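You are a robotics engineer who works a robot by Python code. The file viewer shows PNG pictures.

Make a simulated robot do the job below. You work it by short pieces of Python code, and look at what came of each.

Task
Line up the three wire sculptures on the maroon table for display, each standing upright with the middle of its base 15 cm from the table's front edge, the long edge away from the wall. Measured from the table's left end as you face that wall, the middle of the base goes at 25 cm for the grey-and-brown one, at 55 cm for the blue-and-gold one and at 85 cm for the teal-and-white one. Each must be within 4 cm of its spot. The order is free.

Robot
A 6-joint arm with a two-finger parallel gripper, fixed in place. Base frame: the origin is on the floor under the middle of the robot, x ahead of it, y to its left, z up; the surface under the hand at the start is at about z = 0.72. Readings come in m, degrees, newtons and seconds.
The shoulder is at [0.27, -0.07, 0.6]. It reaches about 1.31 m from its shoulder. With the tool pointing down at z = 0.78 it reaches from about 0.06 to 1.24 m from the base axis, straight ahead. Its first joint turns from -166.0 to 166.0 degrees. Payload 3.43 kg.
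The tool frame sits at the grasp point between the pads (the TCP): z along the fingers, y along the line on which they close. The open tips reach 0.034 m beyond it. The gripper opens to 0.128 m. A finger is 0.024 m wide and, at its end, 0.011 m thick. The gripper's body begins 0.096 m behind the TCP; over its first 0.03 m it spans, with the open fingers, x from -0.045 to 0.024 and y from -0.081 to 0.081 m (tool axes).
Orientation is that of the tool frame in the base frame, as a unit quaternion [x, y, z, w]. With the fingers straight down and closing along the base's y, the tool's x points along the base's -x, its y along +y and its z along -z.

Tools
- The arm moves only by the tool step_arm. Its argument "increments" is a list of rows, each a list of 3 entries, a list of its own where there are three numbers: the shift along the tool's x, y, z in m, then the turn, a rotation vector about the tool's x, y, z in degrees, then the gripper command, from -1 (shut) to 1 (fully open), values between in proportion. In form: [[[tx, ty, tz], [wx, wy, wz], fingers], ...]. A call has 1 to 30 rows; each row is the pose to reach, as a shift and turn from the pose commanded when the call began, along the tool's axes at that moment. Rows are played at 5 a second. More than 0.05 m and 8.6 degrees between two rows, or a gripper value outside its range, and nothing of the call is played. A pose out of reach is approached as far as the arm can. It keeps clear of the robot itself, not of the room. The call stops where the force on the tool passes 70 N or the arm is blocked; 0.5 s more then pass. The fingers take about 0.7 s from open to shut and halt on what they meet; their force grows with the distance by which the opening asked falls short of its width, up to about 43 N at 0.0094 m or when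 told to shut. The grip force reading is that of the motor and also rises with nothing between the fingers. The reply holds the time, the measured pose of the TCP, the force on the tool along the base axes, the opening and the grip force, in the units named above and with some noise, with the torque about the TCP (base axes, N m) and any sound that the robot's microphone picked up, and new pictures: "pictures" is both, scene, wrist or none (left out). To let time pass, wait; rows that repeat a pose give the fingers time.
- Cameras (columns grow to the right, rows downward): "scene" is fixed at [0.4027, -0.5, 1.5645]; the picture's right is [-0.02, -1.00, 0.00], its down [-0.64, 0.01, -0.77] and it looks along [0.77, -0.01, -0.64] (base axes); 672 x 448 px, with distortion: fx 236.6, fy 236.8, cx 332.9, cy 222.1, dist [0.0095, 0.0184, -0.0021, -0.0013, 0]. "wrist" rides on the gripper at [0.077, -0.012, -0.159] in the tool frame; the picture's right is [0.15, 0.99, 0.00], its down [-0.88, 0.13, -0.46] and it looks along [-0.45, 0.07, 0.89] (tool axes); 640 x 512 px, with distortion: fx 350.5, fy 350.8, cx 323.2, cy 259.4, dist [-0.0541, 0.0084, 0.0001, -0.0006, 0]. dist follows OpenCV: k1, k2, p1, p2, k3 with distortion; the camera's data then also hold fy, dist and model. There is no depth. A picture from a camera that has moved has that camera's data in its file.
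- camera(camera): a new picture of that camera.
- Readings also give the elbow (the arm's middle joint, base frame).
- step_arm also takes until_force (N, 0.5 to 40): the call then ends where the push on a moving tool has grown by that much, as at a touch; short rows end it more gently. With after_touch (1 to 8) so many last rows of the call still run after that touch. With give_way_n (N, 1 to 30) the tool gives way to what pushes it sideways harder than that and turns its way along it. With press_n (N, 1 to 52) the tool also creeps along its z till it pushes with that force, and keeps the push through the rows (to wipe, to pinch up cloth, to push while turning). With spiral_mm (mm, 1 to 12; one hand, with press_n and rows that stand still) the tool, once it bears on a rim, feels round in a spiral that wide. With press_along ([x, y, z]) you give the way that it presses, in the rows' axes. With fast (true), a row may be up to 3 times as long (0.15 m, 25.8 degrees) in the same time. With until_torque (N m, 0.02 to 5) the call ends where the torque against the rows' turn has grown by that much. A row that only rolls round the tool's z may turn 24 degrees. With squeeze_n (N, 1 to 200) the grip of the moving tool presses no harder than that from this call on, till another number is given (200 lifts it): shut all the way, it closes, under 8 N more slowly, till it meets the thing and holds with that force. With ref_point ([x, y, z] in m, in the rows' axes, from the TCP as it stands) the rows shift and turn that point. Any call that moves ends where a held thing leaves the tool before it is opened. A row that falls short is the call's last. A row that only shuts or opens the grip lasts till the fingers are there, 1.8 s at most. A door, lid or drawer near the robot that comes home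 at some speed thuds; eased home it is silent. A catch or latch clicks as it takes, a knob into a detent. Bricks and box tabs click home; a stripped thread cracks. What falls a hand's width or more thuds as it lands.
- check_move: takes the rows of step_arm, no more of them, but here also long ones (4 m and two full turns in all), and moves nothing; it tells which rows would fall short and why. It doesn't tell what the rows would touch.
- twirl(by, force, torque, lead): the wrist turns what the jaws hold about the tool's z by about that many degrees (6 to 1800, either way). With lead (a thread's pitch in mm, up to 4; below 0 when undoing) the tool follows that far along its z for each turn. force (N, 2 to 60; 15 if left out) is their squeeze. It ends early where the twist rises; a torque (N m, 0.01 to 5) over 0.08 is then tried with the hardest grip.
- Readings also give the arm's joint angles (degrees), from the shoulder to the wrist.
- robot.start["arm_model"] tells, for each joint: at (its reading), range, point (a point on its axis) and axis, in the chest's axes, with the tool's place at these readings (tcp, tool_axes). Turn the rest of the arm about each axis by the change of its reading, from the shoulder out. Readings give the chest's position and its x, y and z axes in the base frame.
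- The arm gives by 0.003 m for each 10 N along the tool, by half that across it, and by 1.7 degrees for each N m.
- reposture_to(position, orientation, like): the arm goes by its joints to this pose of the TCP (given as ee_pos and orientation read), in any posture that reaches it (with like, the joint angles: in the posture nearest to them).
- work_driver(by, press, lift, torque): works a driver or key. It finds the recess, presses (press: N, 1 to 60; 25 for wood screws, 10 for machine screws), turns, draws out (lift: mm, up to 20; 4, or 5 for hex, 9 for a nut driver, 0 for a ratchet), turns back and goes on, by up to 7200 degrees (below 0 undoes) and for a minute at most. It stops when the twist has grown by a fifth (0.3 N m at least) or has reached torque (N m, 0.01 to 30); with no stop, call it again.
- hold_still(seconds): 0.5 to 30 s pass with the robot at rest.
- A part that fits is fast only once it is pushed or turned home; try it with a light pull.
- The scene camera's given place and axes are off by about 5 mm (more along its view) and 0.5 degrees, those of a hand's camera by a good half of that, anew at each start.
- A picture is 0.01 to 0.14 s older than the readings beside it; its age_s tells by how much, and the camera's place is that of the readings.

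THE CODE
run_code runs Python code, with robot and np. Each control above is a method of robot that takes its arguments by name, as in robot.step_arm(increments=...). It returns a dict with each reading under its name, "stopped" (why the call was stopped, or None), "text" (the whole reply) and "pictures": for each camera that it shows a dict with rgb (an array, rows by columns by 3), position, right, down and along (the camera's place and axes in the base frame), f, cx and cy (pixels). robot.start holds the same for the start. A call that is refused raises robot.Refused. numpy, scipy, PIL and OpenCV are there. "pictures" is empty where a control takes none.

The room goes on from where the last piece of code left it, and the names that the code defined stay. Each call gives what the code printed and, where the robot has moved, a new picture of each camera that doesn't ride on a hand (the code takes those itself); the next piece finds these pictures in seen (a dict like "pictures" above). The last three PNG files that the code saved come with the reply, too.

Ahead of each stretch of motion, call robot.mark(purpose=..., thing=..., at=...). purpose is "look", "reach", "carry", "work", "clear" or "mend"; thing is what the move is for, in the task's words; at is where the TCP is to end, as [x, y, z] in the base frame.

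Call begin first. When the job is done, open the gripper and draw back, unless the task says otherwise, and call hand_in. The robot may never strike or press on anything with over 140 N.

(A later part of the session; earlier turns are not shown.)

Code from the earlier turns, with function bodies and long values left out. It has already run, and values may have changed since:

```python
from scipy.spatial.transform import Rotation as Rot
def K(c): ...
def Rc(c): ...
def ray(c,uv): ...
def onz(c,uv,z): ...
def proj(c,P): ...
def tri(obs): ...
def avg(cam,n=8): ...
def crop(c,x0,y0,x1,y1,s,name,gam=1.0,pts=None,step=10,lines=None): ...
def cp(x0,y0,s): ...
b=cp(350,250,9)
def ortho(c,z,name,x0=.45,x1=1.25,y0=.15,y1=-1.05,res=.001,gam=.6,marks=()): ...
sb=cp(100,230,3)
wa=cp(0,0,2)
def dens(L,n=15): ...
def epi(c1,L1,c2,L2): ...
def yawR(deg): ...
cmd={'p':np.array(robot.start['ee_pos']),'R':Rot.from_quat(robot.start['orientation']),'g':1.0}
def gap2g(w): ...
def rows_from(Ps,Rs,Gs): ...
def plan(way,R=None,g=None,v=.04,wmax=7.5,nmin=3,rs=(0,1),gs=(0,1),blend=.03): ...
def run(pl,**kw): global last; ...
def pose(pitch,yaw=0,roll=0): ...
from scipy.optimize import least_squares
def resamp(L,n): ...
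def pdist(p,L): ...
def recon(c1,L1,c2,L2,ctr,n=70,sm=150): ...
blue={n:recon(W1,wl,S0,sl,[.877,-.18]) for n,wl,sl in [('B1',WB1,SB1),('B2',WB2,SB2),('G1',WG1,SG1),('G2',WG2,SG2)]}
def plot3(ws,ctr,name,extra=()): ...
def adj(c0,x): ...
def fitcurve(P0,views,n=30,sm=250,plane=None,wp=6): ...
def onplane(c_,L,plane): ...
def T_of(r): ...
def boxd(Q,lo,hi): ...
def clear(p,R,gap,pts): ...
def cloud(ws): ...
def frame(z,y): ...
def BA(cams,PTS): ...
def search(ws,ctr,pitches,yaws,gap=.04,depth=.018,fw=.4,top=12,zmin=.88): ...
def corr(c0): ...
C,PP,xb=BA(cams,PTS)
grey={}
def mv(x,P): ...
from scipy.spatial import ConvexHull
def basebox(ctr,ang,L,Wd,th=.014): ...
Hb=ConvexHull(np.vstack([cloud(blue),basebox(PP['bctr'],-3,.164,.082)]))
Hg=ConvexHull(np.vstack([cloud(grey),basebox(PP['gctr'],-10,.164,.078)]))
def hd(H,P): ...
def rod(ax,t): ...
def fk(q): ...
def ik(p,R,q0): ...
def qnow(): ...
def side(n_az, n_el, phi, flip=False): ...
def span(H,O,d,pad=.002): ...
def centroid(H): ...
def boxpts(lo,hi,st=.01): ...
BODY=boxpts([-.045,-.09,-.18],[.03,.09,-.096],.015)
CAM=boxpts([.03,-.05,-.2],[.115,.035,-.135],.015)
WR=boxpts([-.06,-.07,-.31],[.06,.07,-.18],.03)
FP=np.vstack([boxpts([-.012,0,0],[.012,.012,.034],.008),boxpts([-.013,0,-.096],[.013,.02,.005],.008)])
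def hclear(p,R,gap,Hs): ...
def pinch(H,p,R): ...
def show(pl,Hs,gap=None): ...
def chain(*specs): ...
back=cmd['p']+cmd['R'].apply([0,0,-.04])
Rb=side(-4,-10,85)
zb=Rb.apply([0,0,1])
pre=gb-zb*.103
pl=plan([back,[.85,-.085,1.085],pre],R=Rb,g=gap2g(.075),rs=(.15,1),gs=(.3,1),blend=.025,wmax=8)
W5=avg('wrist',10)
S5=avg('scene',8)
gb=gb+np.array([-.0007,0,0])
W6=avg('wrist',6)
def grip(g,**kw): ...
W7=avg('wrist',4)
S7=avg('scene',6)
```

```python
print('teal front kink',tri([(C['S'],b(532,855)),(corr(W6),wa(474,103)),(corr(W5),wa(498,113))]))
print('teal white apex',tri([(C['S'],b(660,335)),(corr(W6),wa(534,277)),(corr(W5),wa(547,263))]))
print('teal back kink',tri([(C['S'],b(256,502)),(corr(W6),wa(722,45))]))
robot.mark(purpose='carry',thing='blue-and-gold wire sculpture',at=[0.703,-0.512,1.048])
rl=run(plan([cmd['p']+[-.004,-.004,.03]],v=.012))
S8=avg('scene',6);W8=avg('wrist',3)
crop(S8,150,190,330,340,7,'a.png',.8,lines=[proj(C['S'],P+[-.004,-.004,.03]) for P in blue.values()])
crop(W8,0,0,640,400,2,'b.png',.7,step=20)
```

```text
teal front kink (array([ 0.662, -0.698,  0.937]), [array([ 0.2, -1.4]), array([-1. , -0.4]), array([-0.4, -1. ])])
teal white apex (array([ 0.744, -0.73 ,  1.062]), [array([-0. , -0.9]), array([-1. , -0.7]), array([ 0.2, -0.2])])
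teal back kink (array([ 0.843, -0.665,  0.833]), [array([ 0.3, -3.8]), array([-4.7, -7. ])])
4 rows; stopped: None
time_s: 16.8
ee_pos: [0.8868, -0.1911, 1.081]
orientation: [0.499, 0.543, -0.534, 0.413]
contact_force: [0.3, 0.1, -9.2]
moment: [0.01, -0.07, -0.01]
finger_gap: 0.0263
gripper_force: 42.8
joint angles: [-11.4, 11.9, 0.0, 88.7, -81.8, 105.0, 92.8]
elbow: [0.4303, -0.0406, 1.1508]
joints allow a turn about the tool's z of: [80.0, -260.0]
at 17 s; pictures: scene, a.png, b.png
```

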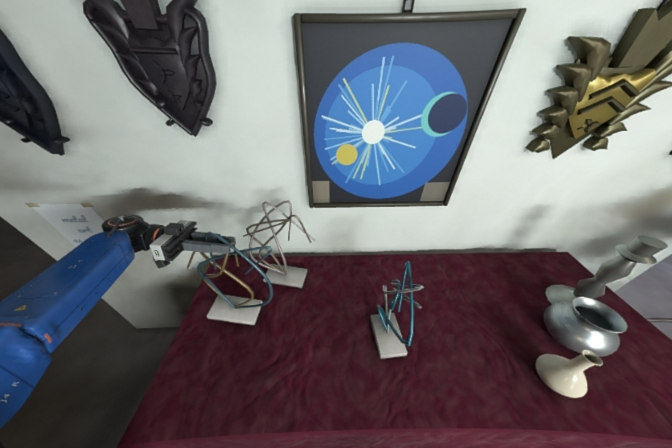

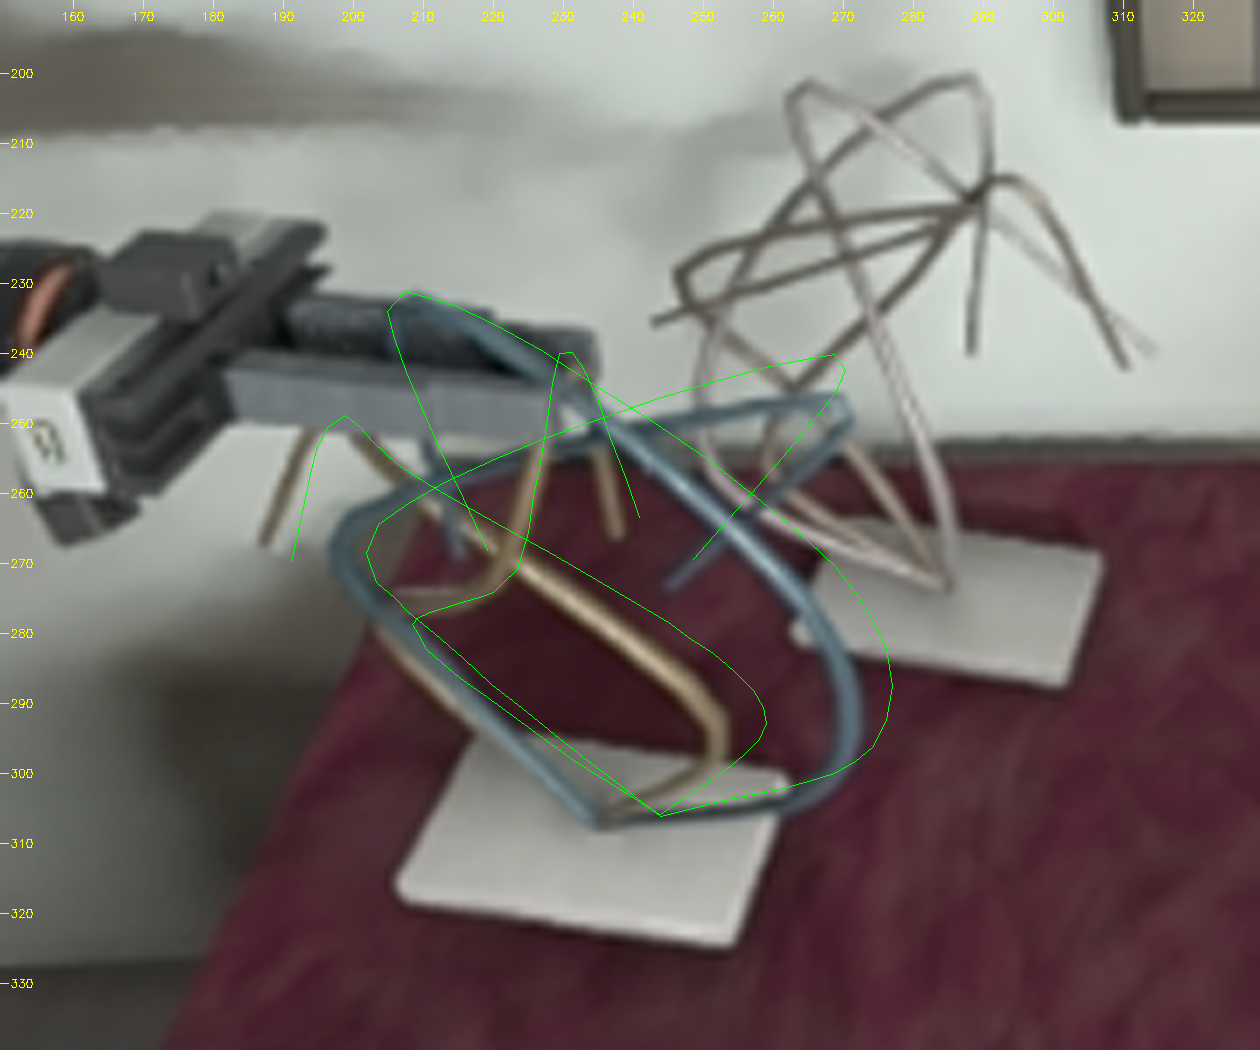

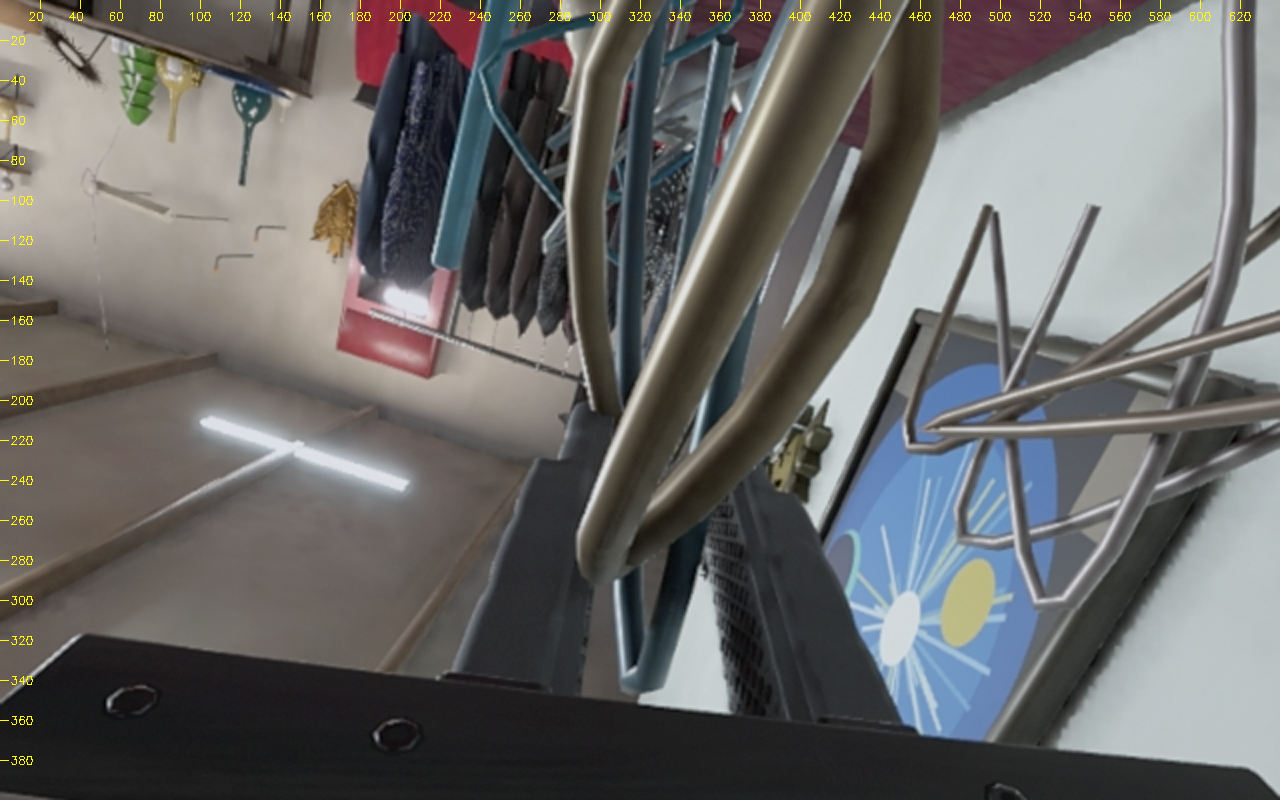

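```python
e=cp(150,190,7)
obsS={'bctr':e(600,826),'bFL':e(394,880),'bFR':e(738,928),'bBR':e(790,777),'B1e':e(462,558),'B2e':e(668,589),'G1e':e(263,547),'G2e':e(619,540),'B2a':e(838,397),'B2b':e(849,416)}
obsW={'B2e':wa(726,38),'B1a':wa(634,680)}
def fitpose(o,views,prior=None):
    def f(x):
        R=Rot.from_rotvec(x[:3])
        return np.concatenate([(proj(c_,R.apply(np.array([PP[k] for k in ob])-o)+o+x[3:])-np.array(list(ob.values()))).ravel()*w for c_,ob,w in views])
    s=least_squares(f,np.zeros(6) if prior is None else prior);print('rot',np.degrees(s.x[:3]),'ctr',o+s.x[3:],'rms',np.sqrt(np.mean(s.fun**2)).round(2));return s.x
xh=fitpose(PP['bctr'],[(C['S'],obsS,1),(corr(W8),obsW,.3)])
def xf(x,o,P): return Rot.from_rotvec(x[:3]).apply(np.array(P)-o)+o+x[3:]
BBb=basebox(PP['bctr'],-3,.168,.086);print(xf(xh,PP['bctr'],BBb)[1::2],BBb[1])
print('edges',onz(C['S'],[sb(52,645),sb(150,470),sb(240,290),sb(300,172)],.728)[:,1],onz(C['W0'],[wa(897,112),wa(845,325),wa(790,520),wa(740,710)],.728)[:,1])
print(onz(C['S'],[sb(52,645),sb(400,612),sb(700,599),sb(1000,595),sb(1400,606)],.728)[:,:2],onz(C['W0'],[wa(893,106),wa(650,62),wa(440,29),wa(240,2)],.728)[:,:2])
TB=onz(C['S'],[b(185,587),b(397,567),b(520,922),b(272,952)],.74);print(TB,TB.mean(0))
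```

```text
rot [ 5.6   -0.324 -2.212] ctr [ 0.875 -0.157  0.768] rms 0.38
[[ 0.825 -0.235  0.746]
 [ 0.84  -0.068  0.762]
 [ 0.911 -0.243  0.746]
 [ 0.926 -0.076  0.762]] [ 0.834 -0.266  0.727]
edges [0.039 0.034 0.034 0.031] [0.038 0.041 0.039 0.041]
[[ 0.54   0.039]
 [ 0.54  -0.241]
 [ 0.538 -0.502]
 [ 0.535 -0.768]
 [ 0.532 -1.105]] [[ 0.538  0.034]
 [ 0.538 -0.137]
 [ 0.539 -0.279]
 [ 0.54  -0.413]]
[[ 0.846 -0.647  0.74 ]
 [ 0.852 -0.735  0.74 ]
 [ 0.716 -0.748  0.74 ]
 [ 0.708 -0.657  0.74 ]] [ 0.781 -0.697  0.74 ]
at 17 s; pictures: none, as the robot has not moved
```

```python
tgt=cmd['p']+[-.1875,-.346,-.004]
mid=(cmd['p']+tgt)/2+[-.01,.005,.018]
pl=plan([mid,tgt],v=.036,blend=.15)
print(robot.check_move(increments=rows_from(*pl))['text'])
robot.mark(purpose='carry',thing='blue-and-gold wire sculpture',at=(tgt+[0,.028,-.021]).tolist())
r9=run(pl)
S9=avg('scene',8);W9=avg('wrist',8)
d9=np.array(r9['ee_pos'])-rl['ee_pos']
crop(S9,260,250,440,410,7,'a.png',.8,pts=proj(C['S'],xf(xh,PP['bctr'],[PP[k] for k in obsS])+d9))
crop(W9,240,0,640,290,4,'b.png',.7,step=20)
```

```text
every row is in reach
17 rows; stopped: None
time_s: 21.2
ee_pos: [0.6989, -0.5391, 1.0763]
orientation: [0.499, 0.544, -0.535, 0.411]
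contact_force: [0.2, 1.2, -8.8]
moment: [0.01, -0.1, -0.01]
finger_gap: 0.0256
gripper_force: 44.0
joint angles: [25.7, -2.9, 0.0, 106.8, -90.1, 68.6, 93.2]
elbow: [0.283, -0.0775, 1.1753]
joints allow a turn about the tool's z of: [80.0, -260.0]
at 21 s; pictures: scene, a.png, b.png
```

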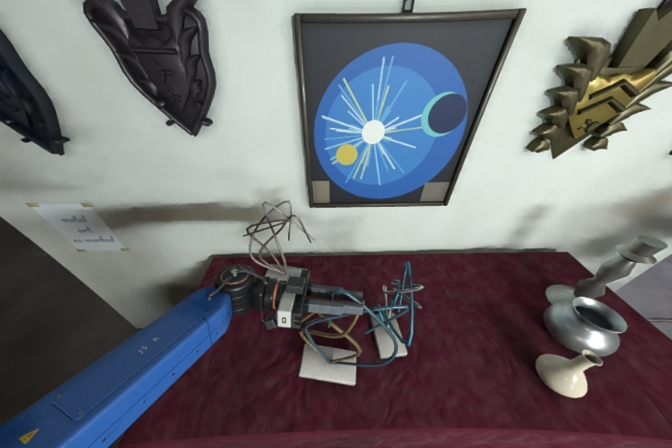

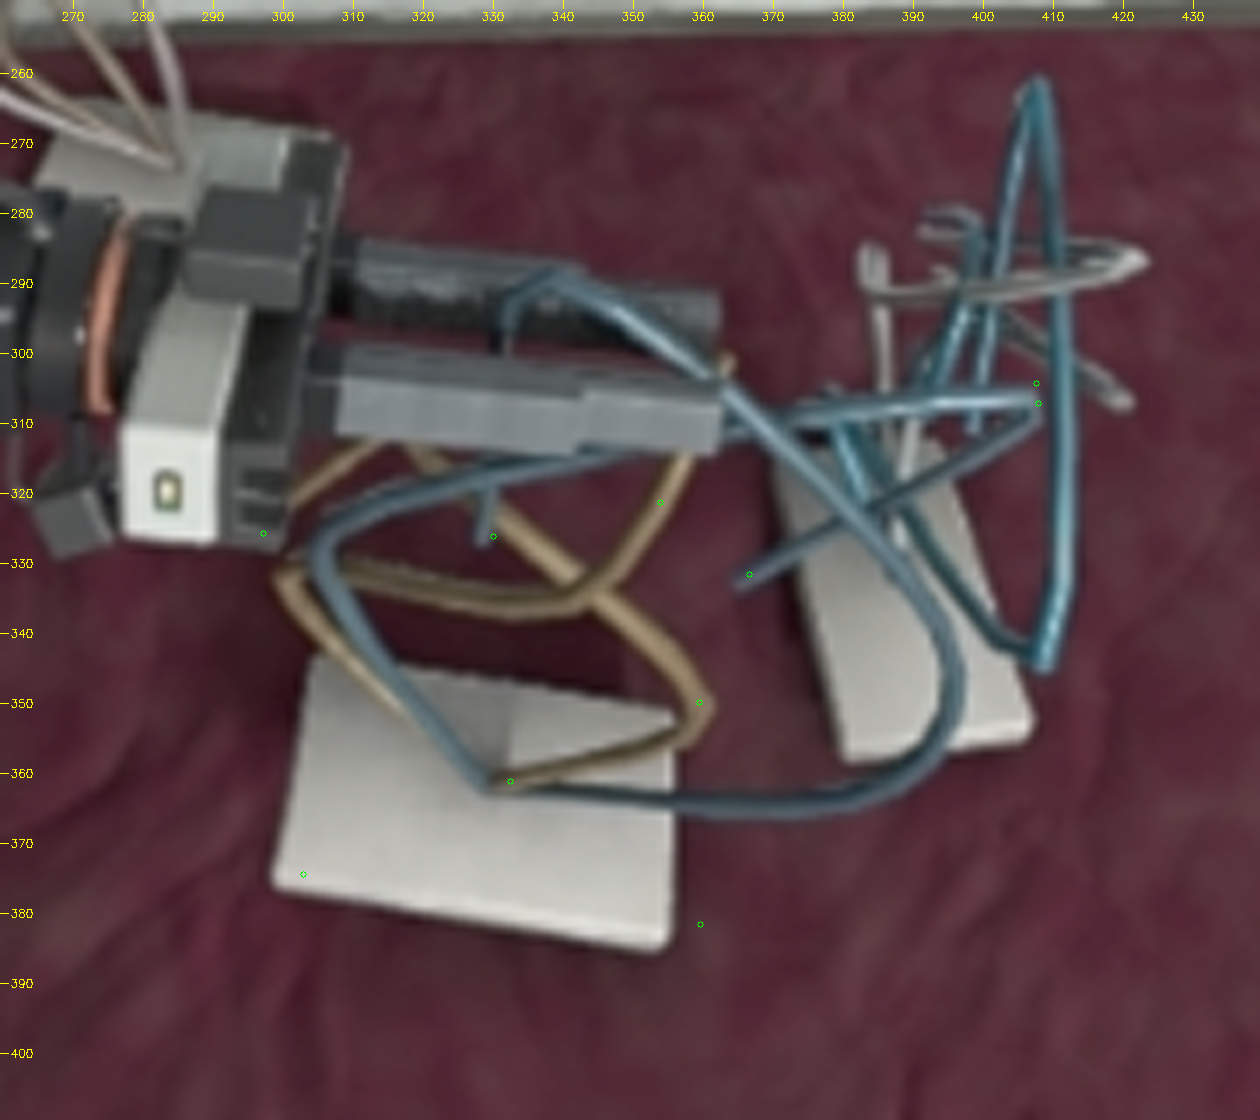

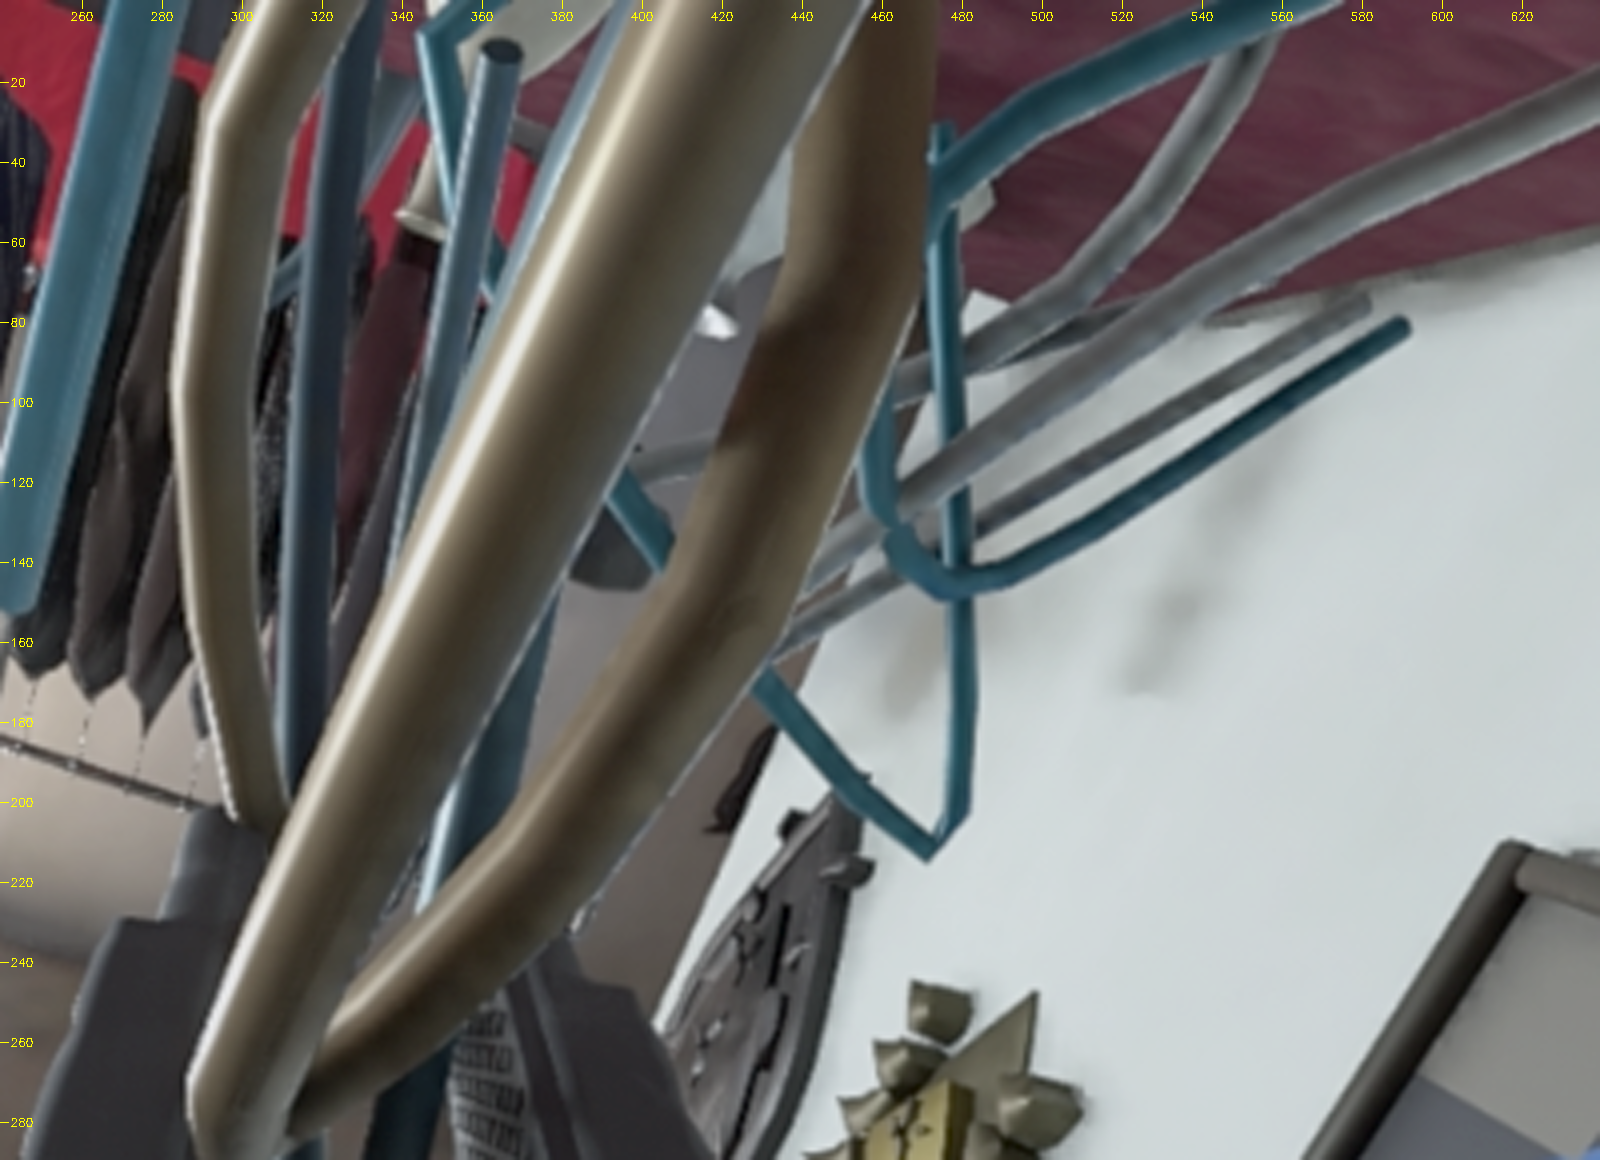

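```python
e=cp(260,250,7);w9=cp(240,0,4)
obsS={'bctr':e(488,790),'bFL':e(271,880),'bFR':e(670,940),'bBR':e(677,712),'bBL':e(314,655),'B1e':e(481,545),'B2e':e(737,587),'B2a':e(1035,397),'B2b':e(1037,418)}
obsW={'B2e':w9(502,50)}
xh2=fitpose(PP['bctr'],[(C['S'],obsS,1),(corr(W9),obsW,.5)],prior=xh+np.r_[0,0,0,d9])
B=xf(xh2,PP['bctr'],BBb)[1::2];print(B)
for n,u,v in [('apex',(525,100),(928,848)),('apexb',(503,125),(957,812)),('T1e',(441,555),(944,125)),('T2e',(380,275),(1408,323)),('W1e',(370,297),(1368,300)),('T2a',(440,285),(945,583))]: print(n,*tri([(C['S'],b(*u)),(corr(W9),w9(*v))]))
```

```text
rot [ 7.828  0.213 -2.491] ctr [ 0.685 -0.494  0.763] rms 0.4
[[ 0.634 -0.571  0.738]
 [ 0.65  -0.405  0.761]
 [ 0.719 -0.579  0.737]
 [ 0.735 -0.413  0.76 ]]
apex [ 0.832 -0.719  1.053] [array([0.1, 0.2]), array([0.4, 0.5])]
apexb [ 0.832 -0.714  1.042] [array([0., 0.]), array([0.1, 0.1])]
T1e [ 0.761 -0.699  0.917] [array([-0.1, -0.5]), array([-1. , -1.3])]
T2e [ 0.869 -0.703  0.917] [array([-0.1, -0.3]), array([-0.7, -0.8])]
W1e [ 0.857 -0.697  0.918] [array([0.1, 0.1]), array([0.4, 0.5])]
T2a [ 0.802 -0.696  0.998] [array([0.3, 0.9]), array([1.9, 2.4])]
at 21 s; pictures: none, as the robot has not moved
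```

```python
p0=cmd['p'].copy()
pl=plan([p0+[.002,-.012,-.007],p0+[.002,-.012,-.026]],v=.008,blend=.005)
r10=run(pl,until_force=4)
print(np.array(r10['ee_pos'])-r9['ee_pos'],p0)
S10=avg('scene',6);W10=avg('wrist',3)
crop(S10,260,250,440,410,7,'a.png',.8,pts=proj(C['S'],xf(xh2,PP['bctr'],[PP[k] for k in obsS])+np.array(r10['ee_pos'])-r9['ee_pos']))
```

```text
7 rows; stopped: stopped in row 5: the force on the tool changed by as much as was asked; the commanded pose now lies on the row's line, as far along as the tool got
time_s: 22.8
ee_pos: [0.7029, -0.5492, 1.0767]
orientation: [0.506, 0.551, -0.525, 0.406]
contact_force: [3.8, -3.7, 18.2]
moment: [1.29, -0.13, 0.08]
finger_gap: 0.0123
gripper_force: 42.8
joint angles: [27.0, -2.3, 0.0, 105.2, -88.0, 66.9, 91.3]
elbow: [0.2879, -0.0817, 1.1729]
joints allow a turn about the tool's z of: [70.0, -260.0]
stopped in row 5: the force on the tool changed by as much as was asked; the commanded pose now lies on the row's line, as far along as the tool got
[ 0.004 -0.01   0.   ] [ 0.701 -0.538  1.074]
at 23 s; pictures: scene, a.png
```

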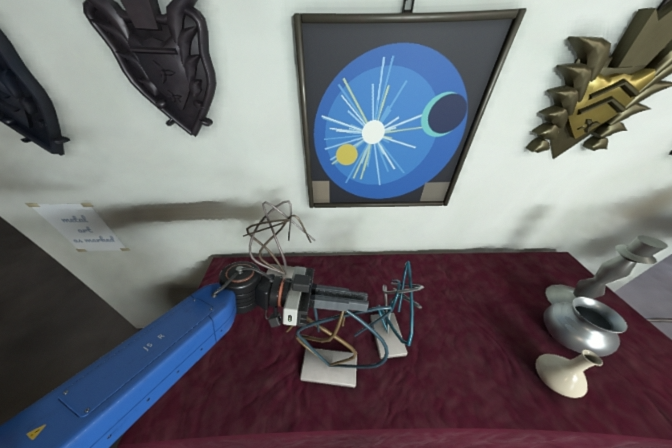

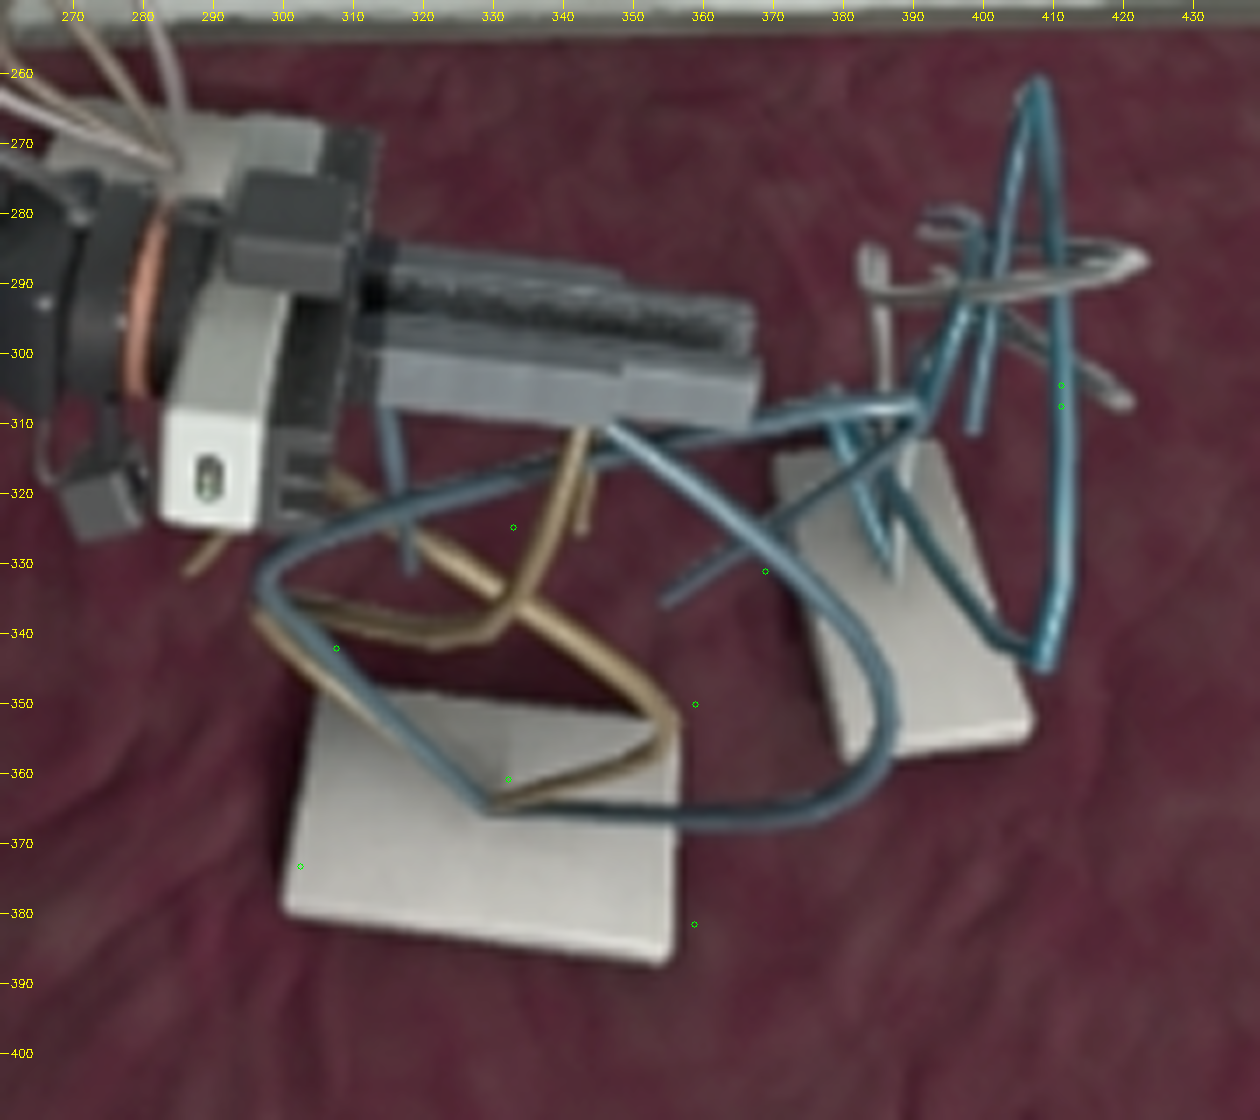

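```python
obsS={'bctr':e(488,809),'bFL':e(282,905),'bFR':e(674,952),'bBR':e(680,718),'B1e':e(413,575),'B2e':e(663,604),'G1e':e(187,574),'G2e':e(580,535),'B2a':e(917,402),'B2b':e(921,423)}
xh3=fitpose(PP['bctr'],[(C['S'],obsS,1)],prior=xh2)
print(xf(xh3,PP['bctr'],BBb)[1::2])
print(onz(C['S'],[obsS[k] for k in('bctr','bFL','bFR','bBR')],.739))
for ws,ct,L,Wd,an in((blue,PP['bctr'],.168,.086,-3),(grey,PP['gctr'],.168,.08,-10)):
    H1=ConvexHull(cloud(ws));H2=ConvexHull(basebox(ct,an,L,Wd));print((centroid(H1)*H1.volume+centroid(H2)*H2.volume)/(H1.volume+H2.volume),H1.volume)
crop(W10,0,0,640,400,2,'b.png',.7,step=20,lines=[proj(corr(W10),xf(xh3,PP['bctr'],P[P[:,2]>.99])) for P in blue.values()])
```

```text
rot [ 0.172 -0.093 -2.949] ctr [ 0.684 -0.495  0.743] rms 0.31
[[ 0.632 -0.574  0.729]
 [ 0.65  -0.407  0.73 ]
 [ 0.718 -0.583  0.729]
 [ 0.735 -0.415  0.73 ]]
[[ 0.685 -0.495  0.739]
 [ 0.651 -0.406  0.739]
 [ 0.629 -0.572  0.739]
 [ 0.72  -0.584  0.739]]
[ 0.881 -0.205  0.913] 0.001609993776063562
[ 1.046 -0.308  0.921] 0.0018221689594489796
at 23 s; pictures: b.png
```

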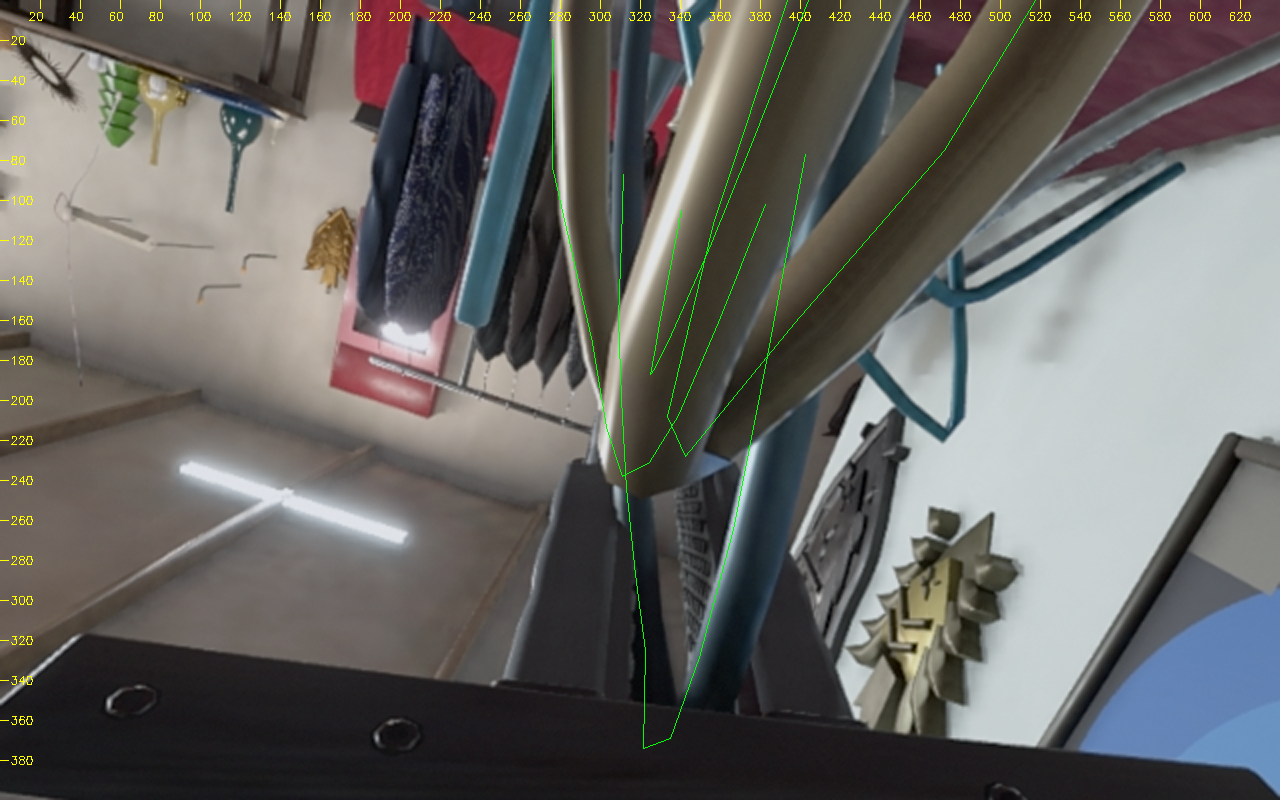

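```python
cmd.update(p=p0+[.002,-.012,-.008],R=Rb)
robot.mark(purpose='clear',thing='blue-and-gold wire sculpture',at=[0.708,-0.49,1.13])
r11=grip(gap2g(.1))
cmd.update(p=np.array(r11['ee_pos'])+[.001,0,-.0015])
Hb2=ConvexHull(xf(xh3,PP['bctr'],Hb.points[Hb.vertices]))
TBB=np.vstack([TB,TB-[0,0,.014]])
Ht=ConvexHull(np.vstack([TBB,[[.662,-.698,.937],[.68,-.692,.905],[.744,-.73,1.062],[.832,-.719,1.053],[.869,-.703,.917],[.85,-.665,.82],[.9,-.675,.89],[.802,-.696,.998],[.72,-.74,1.0]]]))
Pt=np.array([.745,-.695,1.19])
pl=plan([cmd['p']+[.005,.055,.03],[.715,-.50,1.21],Pt],R=pose(18,5),g=1,rs=(.17,1),gs=(.3,1),blend=.07,wmax=8.3)
show(pl,[Hb2,Ht,Hg])
```

```text
1 rows; stopped: None
time_s: 24.6
ee_pos: [0.7028, -0.5496, 1.0769]
orientation: [0.505, 0.553, -0.525, 0.404]
contact_force: [0.2, -0.1, -1.3]
mean force: [1.73, -1.51, 8.64]
moment: [0.0, -0.01, 0.02]
finger_gap: 0.0997
gripper_force: 0.0
joint angles: [27.0, -2.4, 0.0, 105.1, -87.8, 66.8, 91.0]
elbow: [0.2906, -0.0796, 1.1739]
joints allow a turn about the tool's z of: [80.0, -260.0]
[ 0.704 -0.548  1.076] [ 27.  -2. 106. -91.  68.  93.] [ 0.032 -0.    -0.002  0.055] fore 0.15 wr [ 0.725 -0.299  1.098]
[ 0.704 -0.544  1.079] [ 26.  -2. 106. -90.  68.  93.] [ 0.032  0.003 -0.001  0.06 ] fore 0.15 wr [ 0.726 -0.295  1.1  ]
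[ 0.705 -0.537  1.082] [ 26.  -2. 106. -90.  69.  93.] [0.034 0.01  0.006 0.067] fore 0.16 wr [ 0.726 -0.288  1.104]
[ 0.706 -0.529  1.088] [ 25.  -3. 106. -89.  70.  92.] [0.036 0.019 0.016 0.078] fore 0.17 wr [ 0.727 -0.279  1.109]
[ 0.707 -0.519  1.096] [ 24.  -3. 105. -89.  71.  91.] [0.04  0.031 0.024 0.09 ] fore 0.18 wr [ 0.728 -0.27   1.118]
[ 0.708 -0.51   1.107] [ 23.  -4. 104. -88.  72.  90.] [0.045 0.045 0.038 0.104] fore 0.20 wr [ 0.729 -0.26   1.129]
[ 0.709 -0.502  1.122] [ 22.  -5. 103. -85.  69.  83.] [0.048 0.061 0.057 0.122] fore 0.22 wr [ 0.716 -0.253  1.154]
[ 0.711 -0.498  1.139] [ 23.  -7. 101. -79.  64.  74.] [0.047 0.077 0.077 0.141] fore 0.23 wr [ 0.697 -0.252  1.187]
[ 0.712 -0.497  1.158] [ 25.  -8.  98. -71.  59.  62.] [0.058 0.092 0.097 0.157] fore 0.25 wr [ 0.678 -0.258  1.225]
[ 0.714 -0.501  1.177] [ 27.  -9.  93. -61.  55.  47.] [0.058 0.105 0.117 0.173] fore 0.27 wr [ 0.661 -0.272  1.264]
[ 0.716 -0.513  1.193] [ 31.  -8.  88. -48.  53.  31.] [0.056 0.111 0.134 0.184] fore 0.28 wr [ 0.646 -0.298  1.3  ]
[ 0.72  -0.532  1.201] [ 36.  -6.  83. -34.  53.  14.] [0.051 0.108 0.141 0.186] fore 0.27 wr [ 0.634 -0.334  1.329]
[ 0.723 -0.552  1.204] [ 41.  -3.  77. -20.  56.  -1.] [0.045 0.102 0.141 0.184] fore 0.26 wr [ 0.626 -0.374  1.352]
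[ 0.726 -0.572  1.203] [ 45.   0.  72. -10.  61. -15.] [0.039 0.091 0.131 0.172] fore 0.25 wr [ 0.621 -0.417  1.369]
[ 0.729 -0.592  1.201] [ 48.   4.  65.  -2.  68. -25.] [0.038 0.081 0.139 0.158] fore 0.25 wr [ 0.62  -0.46   1.384]
[ 0.732 -0.61   1.199] [ 51.   8.  58.   4.  76. -33.] [0.04  0.076 0.148 0.148] fore 0.25 wr [ 0.621 -0.503  1.397]
[ 0.735 -0.628  1.197] [ 53.  14.  50.   8.  85. -39.] [0.04  0.072 0.155 0.145] fore 0.26 wr [ 0.626 -0.544  1.407]
[ 0.737 -0.644  1.195] [ 55.  19.  40.  11.  94. -43.] [0.04  0.077 0.159 0.148] fore 0.26 wr [ 0.632 -0.582  1.415]
[ 0.739 -0.658  1.194] [ 56.  27.  27.  14. 105. -45.] [0.037 0.082 0.148 0.15 ] fore 0.25 wr [ 0.64  -0.616  1.42 ]
[ 0.741 -0.671  1.192] [ 57.  36.   9.  17. 116. -45.] [0.032 0.085 0.14  0.141] fore 0.21 wr [ 0.644 -0.639  1.418]
[ 0.743 -0.681  1.191] [ 57.  37.   9.  17. 119. -48.] [0.028 0.087 0.135 0.13 ] fore 0.21 wr [ 0.645 -0.653  1.407]
[ 0.744 -0.689  1.191] [ 58.  37.   9.  18. 121. -50.] [0.032 0.083 0.135 0.13 ] fore 0.20 wr [ 0.646 -0.663  1.4  ]
[ 0.745 -0.693  1.19 ] [ 58.  38.   9.  18. 122. -51.] [0.036 0.083 0.133 0.126] fore 0.20 wr [ 0.646 -0.669  1.395]
[ 0.745 -0.695  1.19 ] [ 58.  38.   9.  18. 122. -52.] [0.037 0.083 0.134 0.123] fore 0.20 wr [ 0.647 -0.671  1.393]
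would fall short: row 21, 22, 23, 24 (row 21: joint 5 at its end (1 is at the shoulder); short by 0.012 m and 5.0 degrees; no clear posture reaches the last pose from here)
at 25 s; pictures: scene
```

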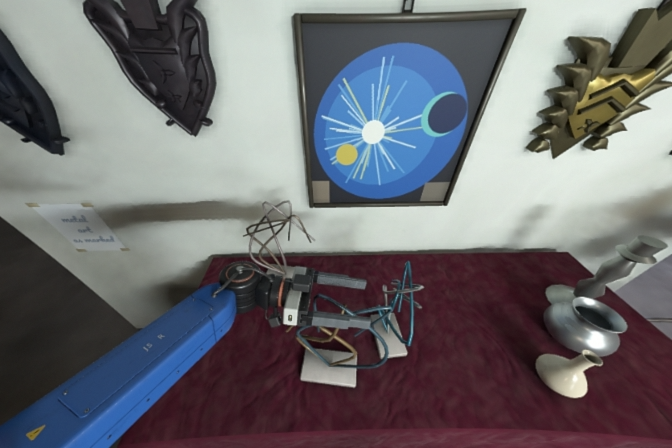

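```python
cmd.update(R=Rot.from_quat(r11['orientation']))
Pv=np.array([.725,-.56,1.175])
pl=plan([cmd['p']+[.005,.055,.03],[.715,-.50,1.175],Pv],R=pose(45,-65),g=1,rs=(.3,1),gs=(.3,1),blend=.05,wmax=8.3)
show(pl,[Hb2,Ht,Hg])
```

```text
[ 0.704 -0.547  1.077] [ 27.  -2. 105. -88.  67.  91.] [0.032 0.002 0.001 0.061] fore 0.15 wr [ 0.725 -0.298  1.108]
[ 0.705 -0.539  1.081] [ 26.  -2. 105. -87.  68.  91.] [0.034 0.01  0.01  0.071] fore 0.16 wr [ 0.726 -0.29   1.112]
[ 0.706 -0.527  1.089] [ 25.  -3. 105. -87.  69.  90.] [0.037 0.023 0.021 0.085] fore 0.18 wr [ 0.727 -0.278  1.12 ]
[ 0.708 -0.513  1.1  ] [ 23.  -3. 104. -86.  71.  89.] [0.041 0.041 0.037 0.102] fore 0.20 wr [ 0.728 -0.265  1.131]
[ 0.71  -0.502  1.116] [ 23.  -5. 101. -80.  69.  83.] [0.06  0.064 0.065 0.128] fore 0.22 wr [ 0.719 -0.256  1.165]
[ 0.712 -0.497  1.137] [ 24.  -6.  97. -70.  65.  72.] [0.064 0.084 0.095 0.153] fore 0.24 wr [ 0.702 -0.259  1.215]
[ 0.714 -0.502  1.157] [ 26.  -6.  91. -58.  63.  61.] [0.066 0.099 0.118 0.173] fore 0.25 wr [ 0.687 -0.277  1.263]
[ 0.717 -0.517  1.169] [ 30.  -5.  85. -46.  61.  49.] [0.067 0.099 0.127 0.177] fore 0.26 wr [ 0.674 -0.307  1.301]
[ 0.721 -0.534  1.174] [ 35.  -3.  81. -35.  62.  39.] [0.066 0.094 0.13  0.175] fore 0.25 wr [ 0.664 -0.341  1.325]
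[ 0.723 -0.547  1.175] [ 38.  -2.  77. -26.  63.  32.] [0.063 0.083 0.125 0.165] fore 0.25 wr [ 0.656 -0.371  1.341]
[ 0.724 -0.557  1.175] [ 40.  -0.  74. -20.  64.  27.] [0.06  0.078 0.121 0.157] fore 0.24 wr [ 0.652 -0.392  1.349]
[ 0.725 -0.56   1.175] [ 41.   0.  74. -19.  65.  26.] [0.059 0.075 0.12  0.154] fore 0.24 wr [ 0.65  -0.399  1.352]
every row is in reach
at 25 s; pictures: scene
```

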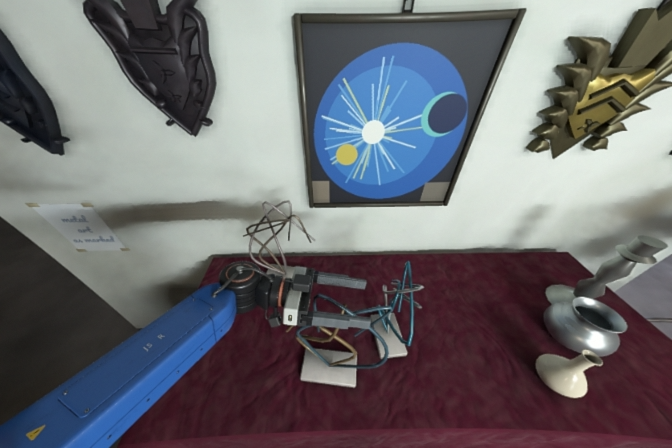

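```python
Pv=np.array([.725,-.565,1.17])
pl=plan([cmd['p']+[.005,.055,.03],[.715,-.50,1.17],Pv],R=pose(40,-65),g=1,rs=(.3,1),gs=(.3,1),blend=.05,wmax=8.3)
print(np.array([hclear(p,R,.12,[Hb2,Ht]) for p,R,g in zip(*pl)]).min(1))
robot.mark(purpose='clear',thing='blue-and-gold wire sculpture',at=Pv.tolist())
r12=run(pl);print('orient err',(Rot.from_quat(r12['orientation'])*cmd['R'].inv()).as_rotvec(degrees=True))
W12=avg('wrist',10);S12=avg('scene',8)
crop(W12,0,0,640,400,2,'a.png',.7,step=20)
crop(W12,170,0,450,290,5,'b.png',.7)
```

```text
[0.    0.008 0.02  0.032 0.053 0.059 0.062 0.063 0.063 0.061 0.057 0.054 0.053]
13 rows; stopped: None
time_s: 27.7
ee_pos: [0.7235, -0.5616, 1.1641]
orientation: [0.5, 0.788, -0.199, 0.299]
contact_force: [0.1, 0.0, 0.0]
moment: [-0.01, 0.04, -0.01]
finger_gap: 0.1275
gripper_force: 0.1
joint angles: [41.3, 1.0, 0.0, 72.5, -17.7, 68.1, 24.4]
elbow: [0.3132, -0.107, 1.1706]
joints allow a turn about the tool's z of: [140.0, -190.0]
orient err [-2.251 -0.123 -0.099]
at 28 s; pictures: scene, a.png, b.png
```

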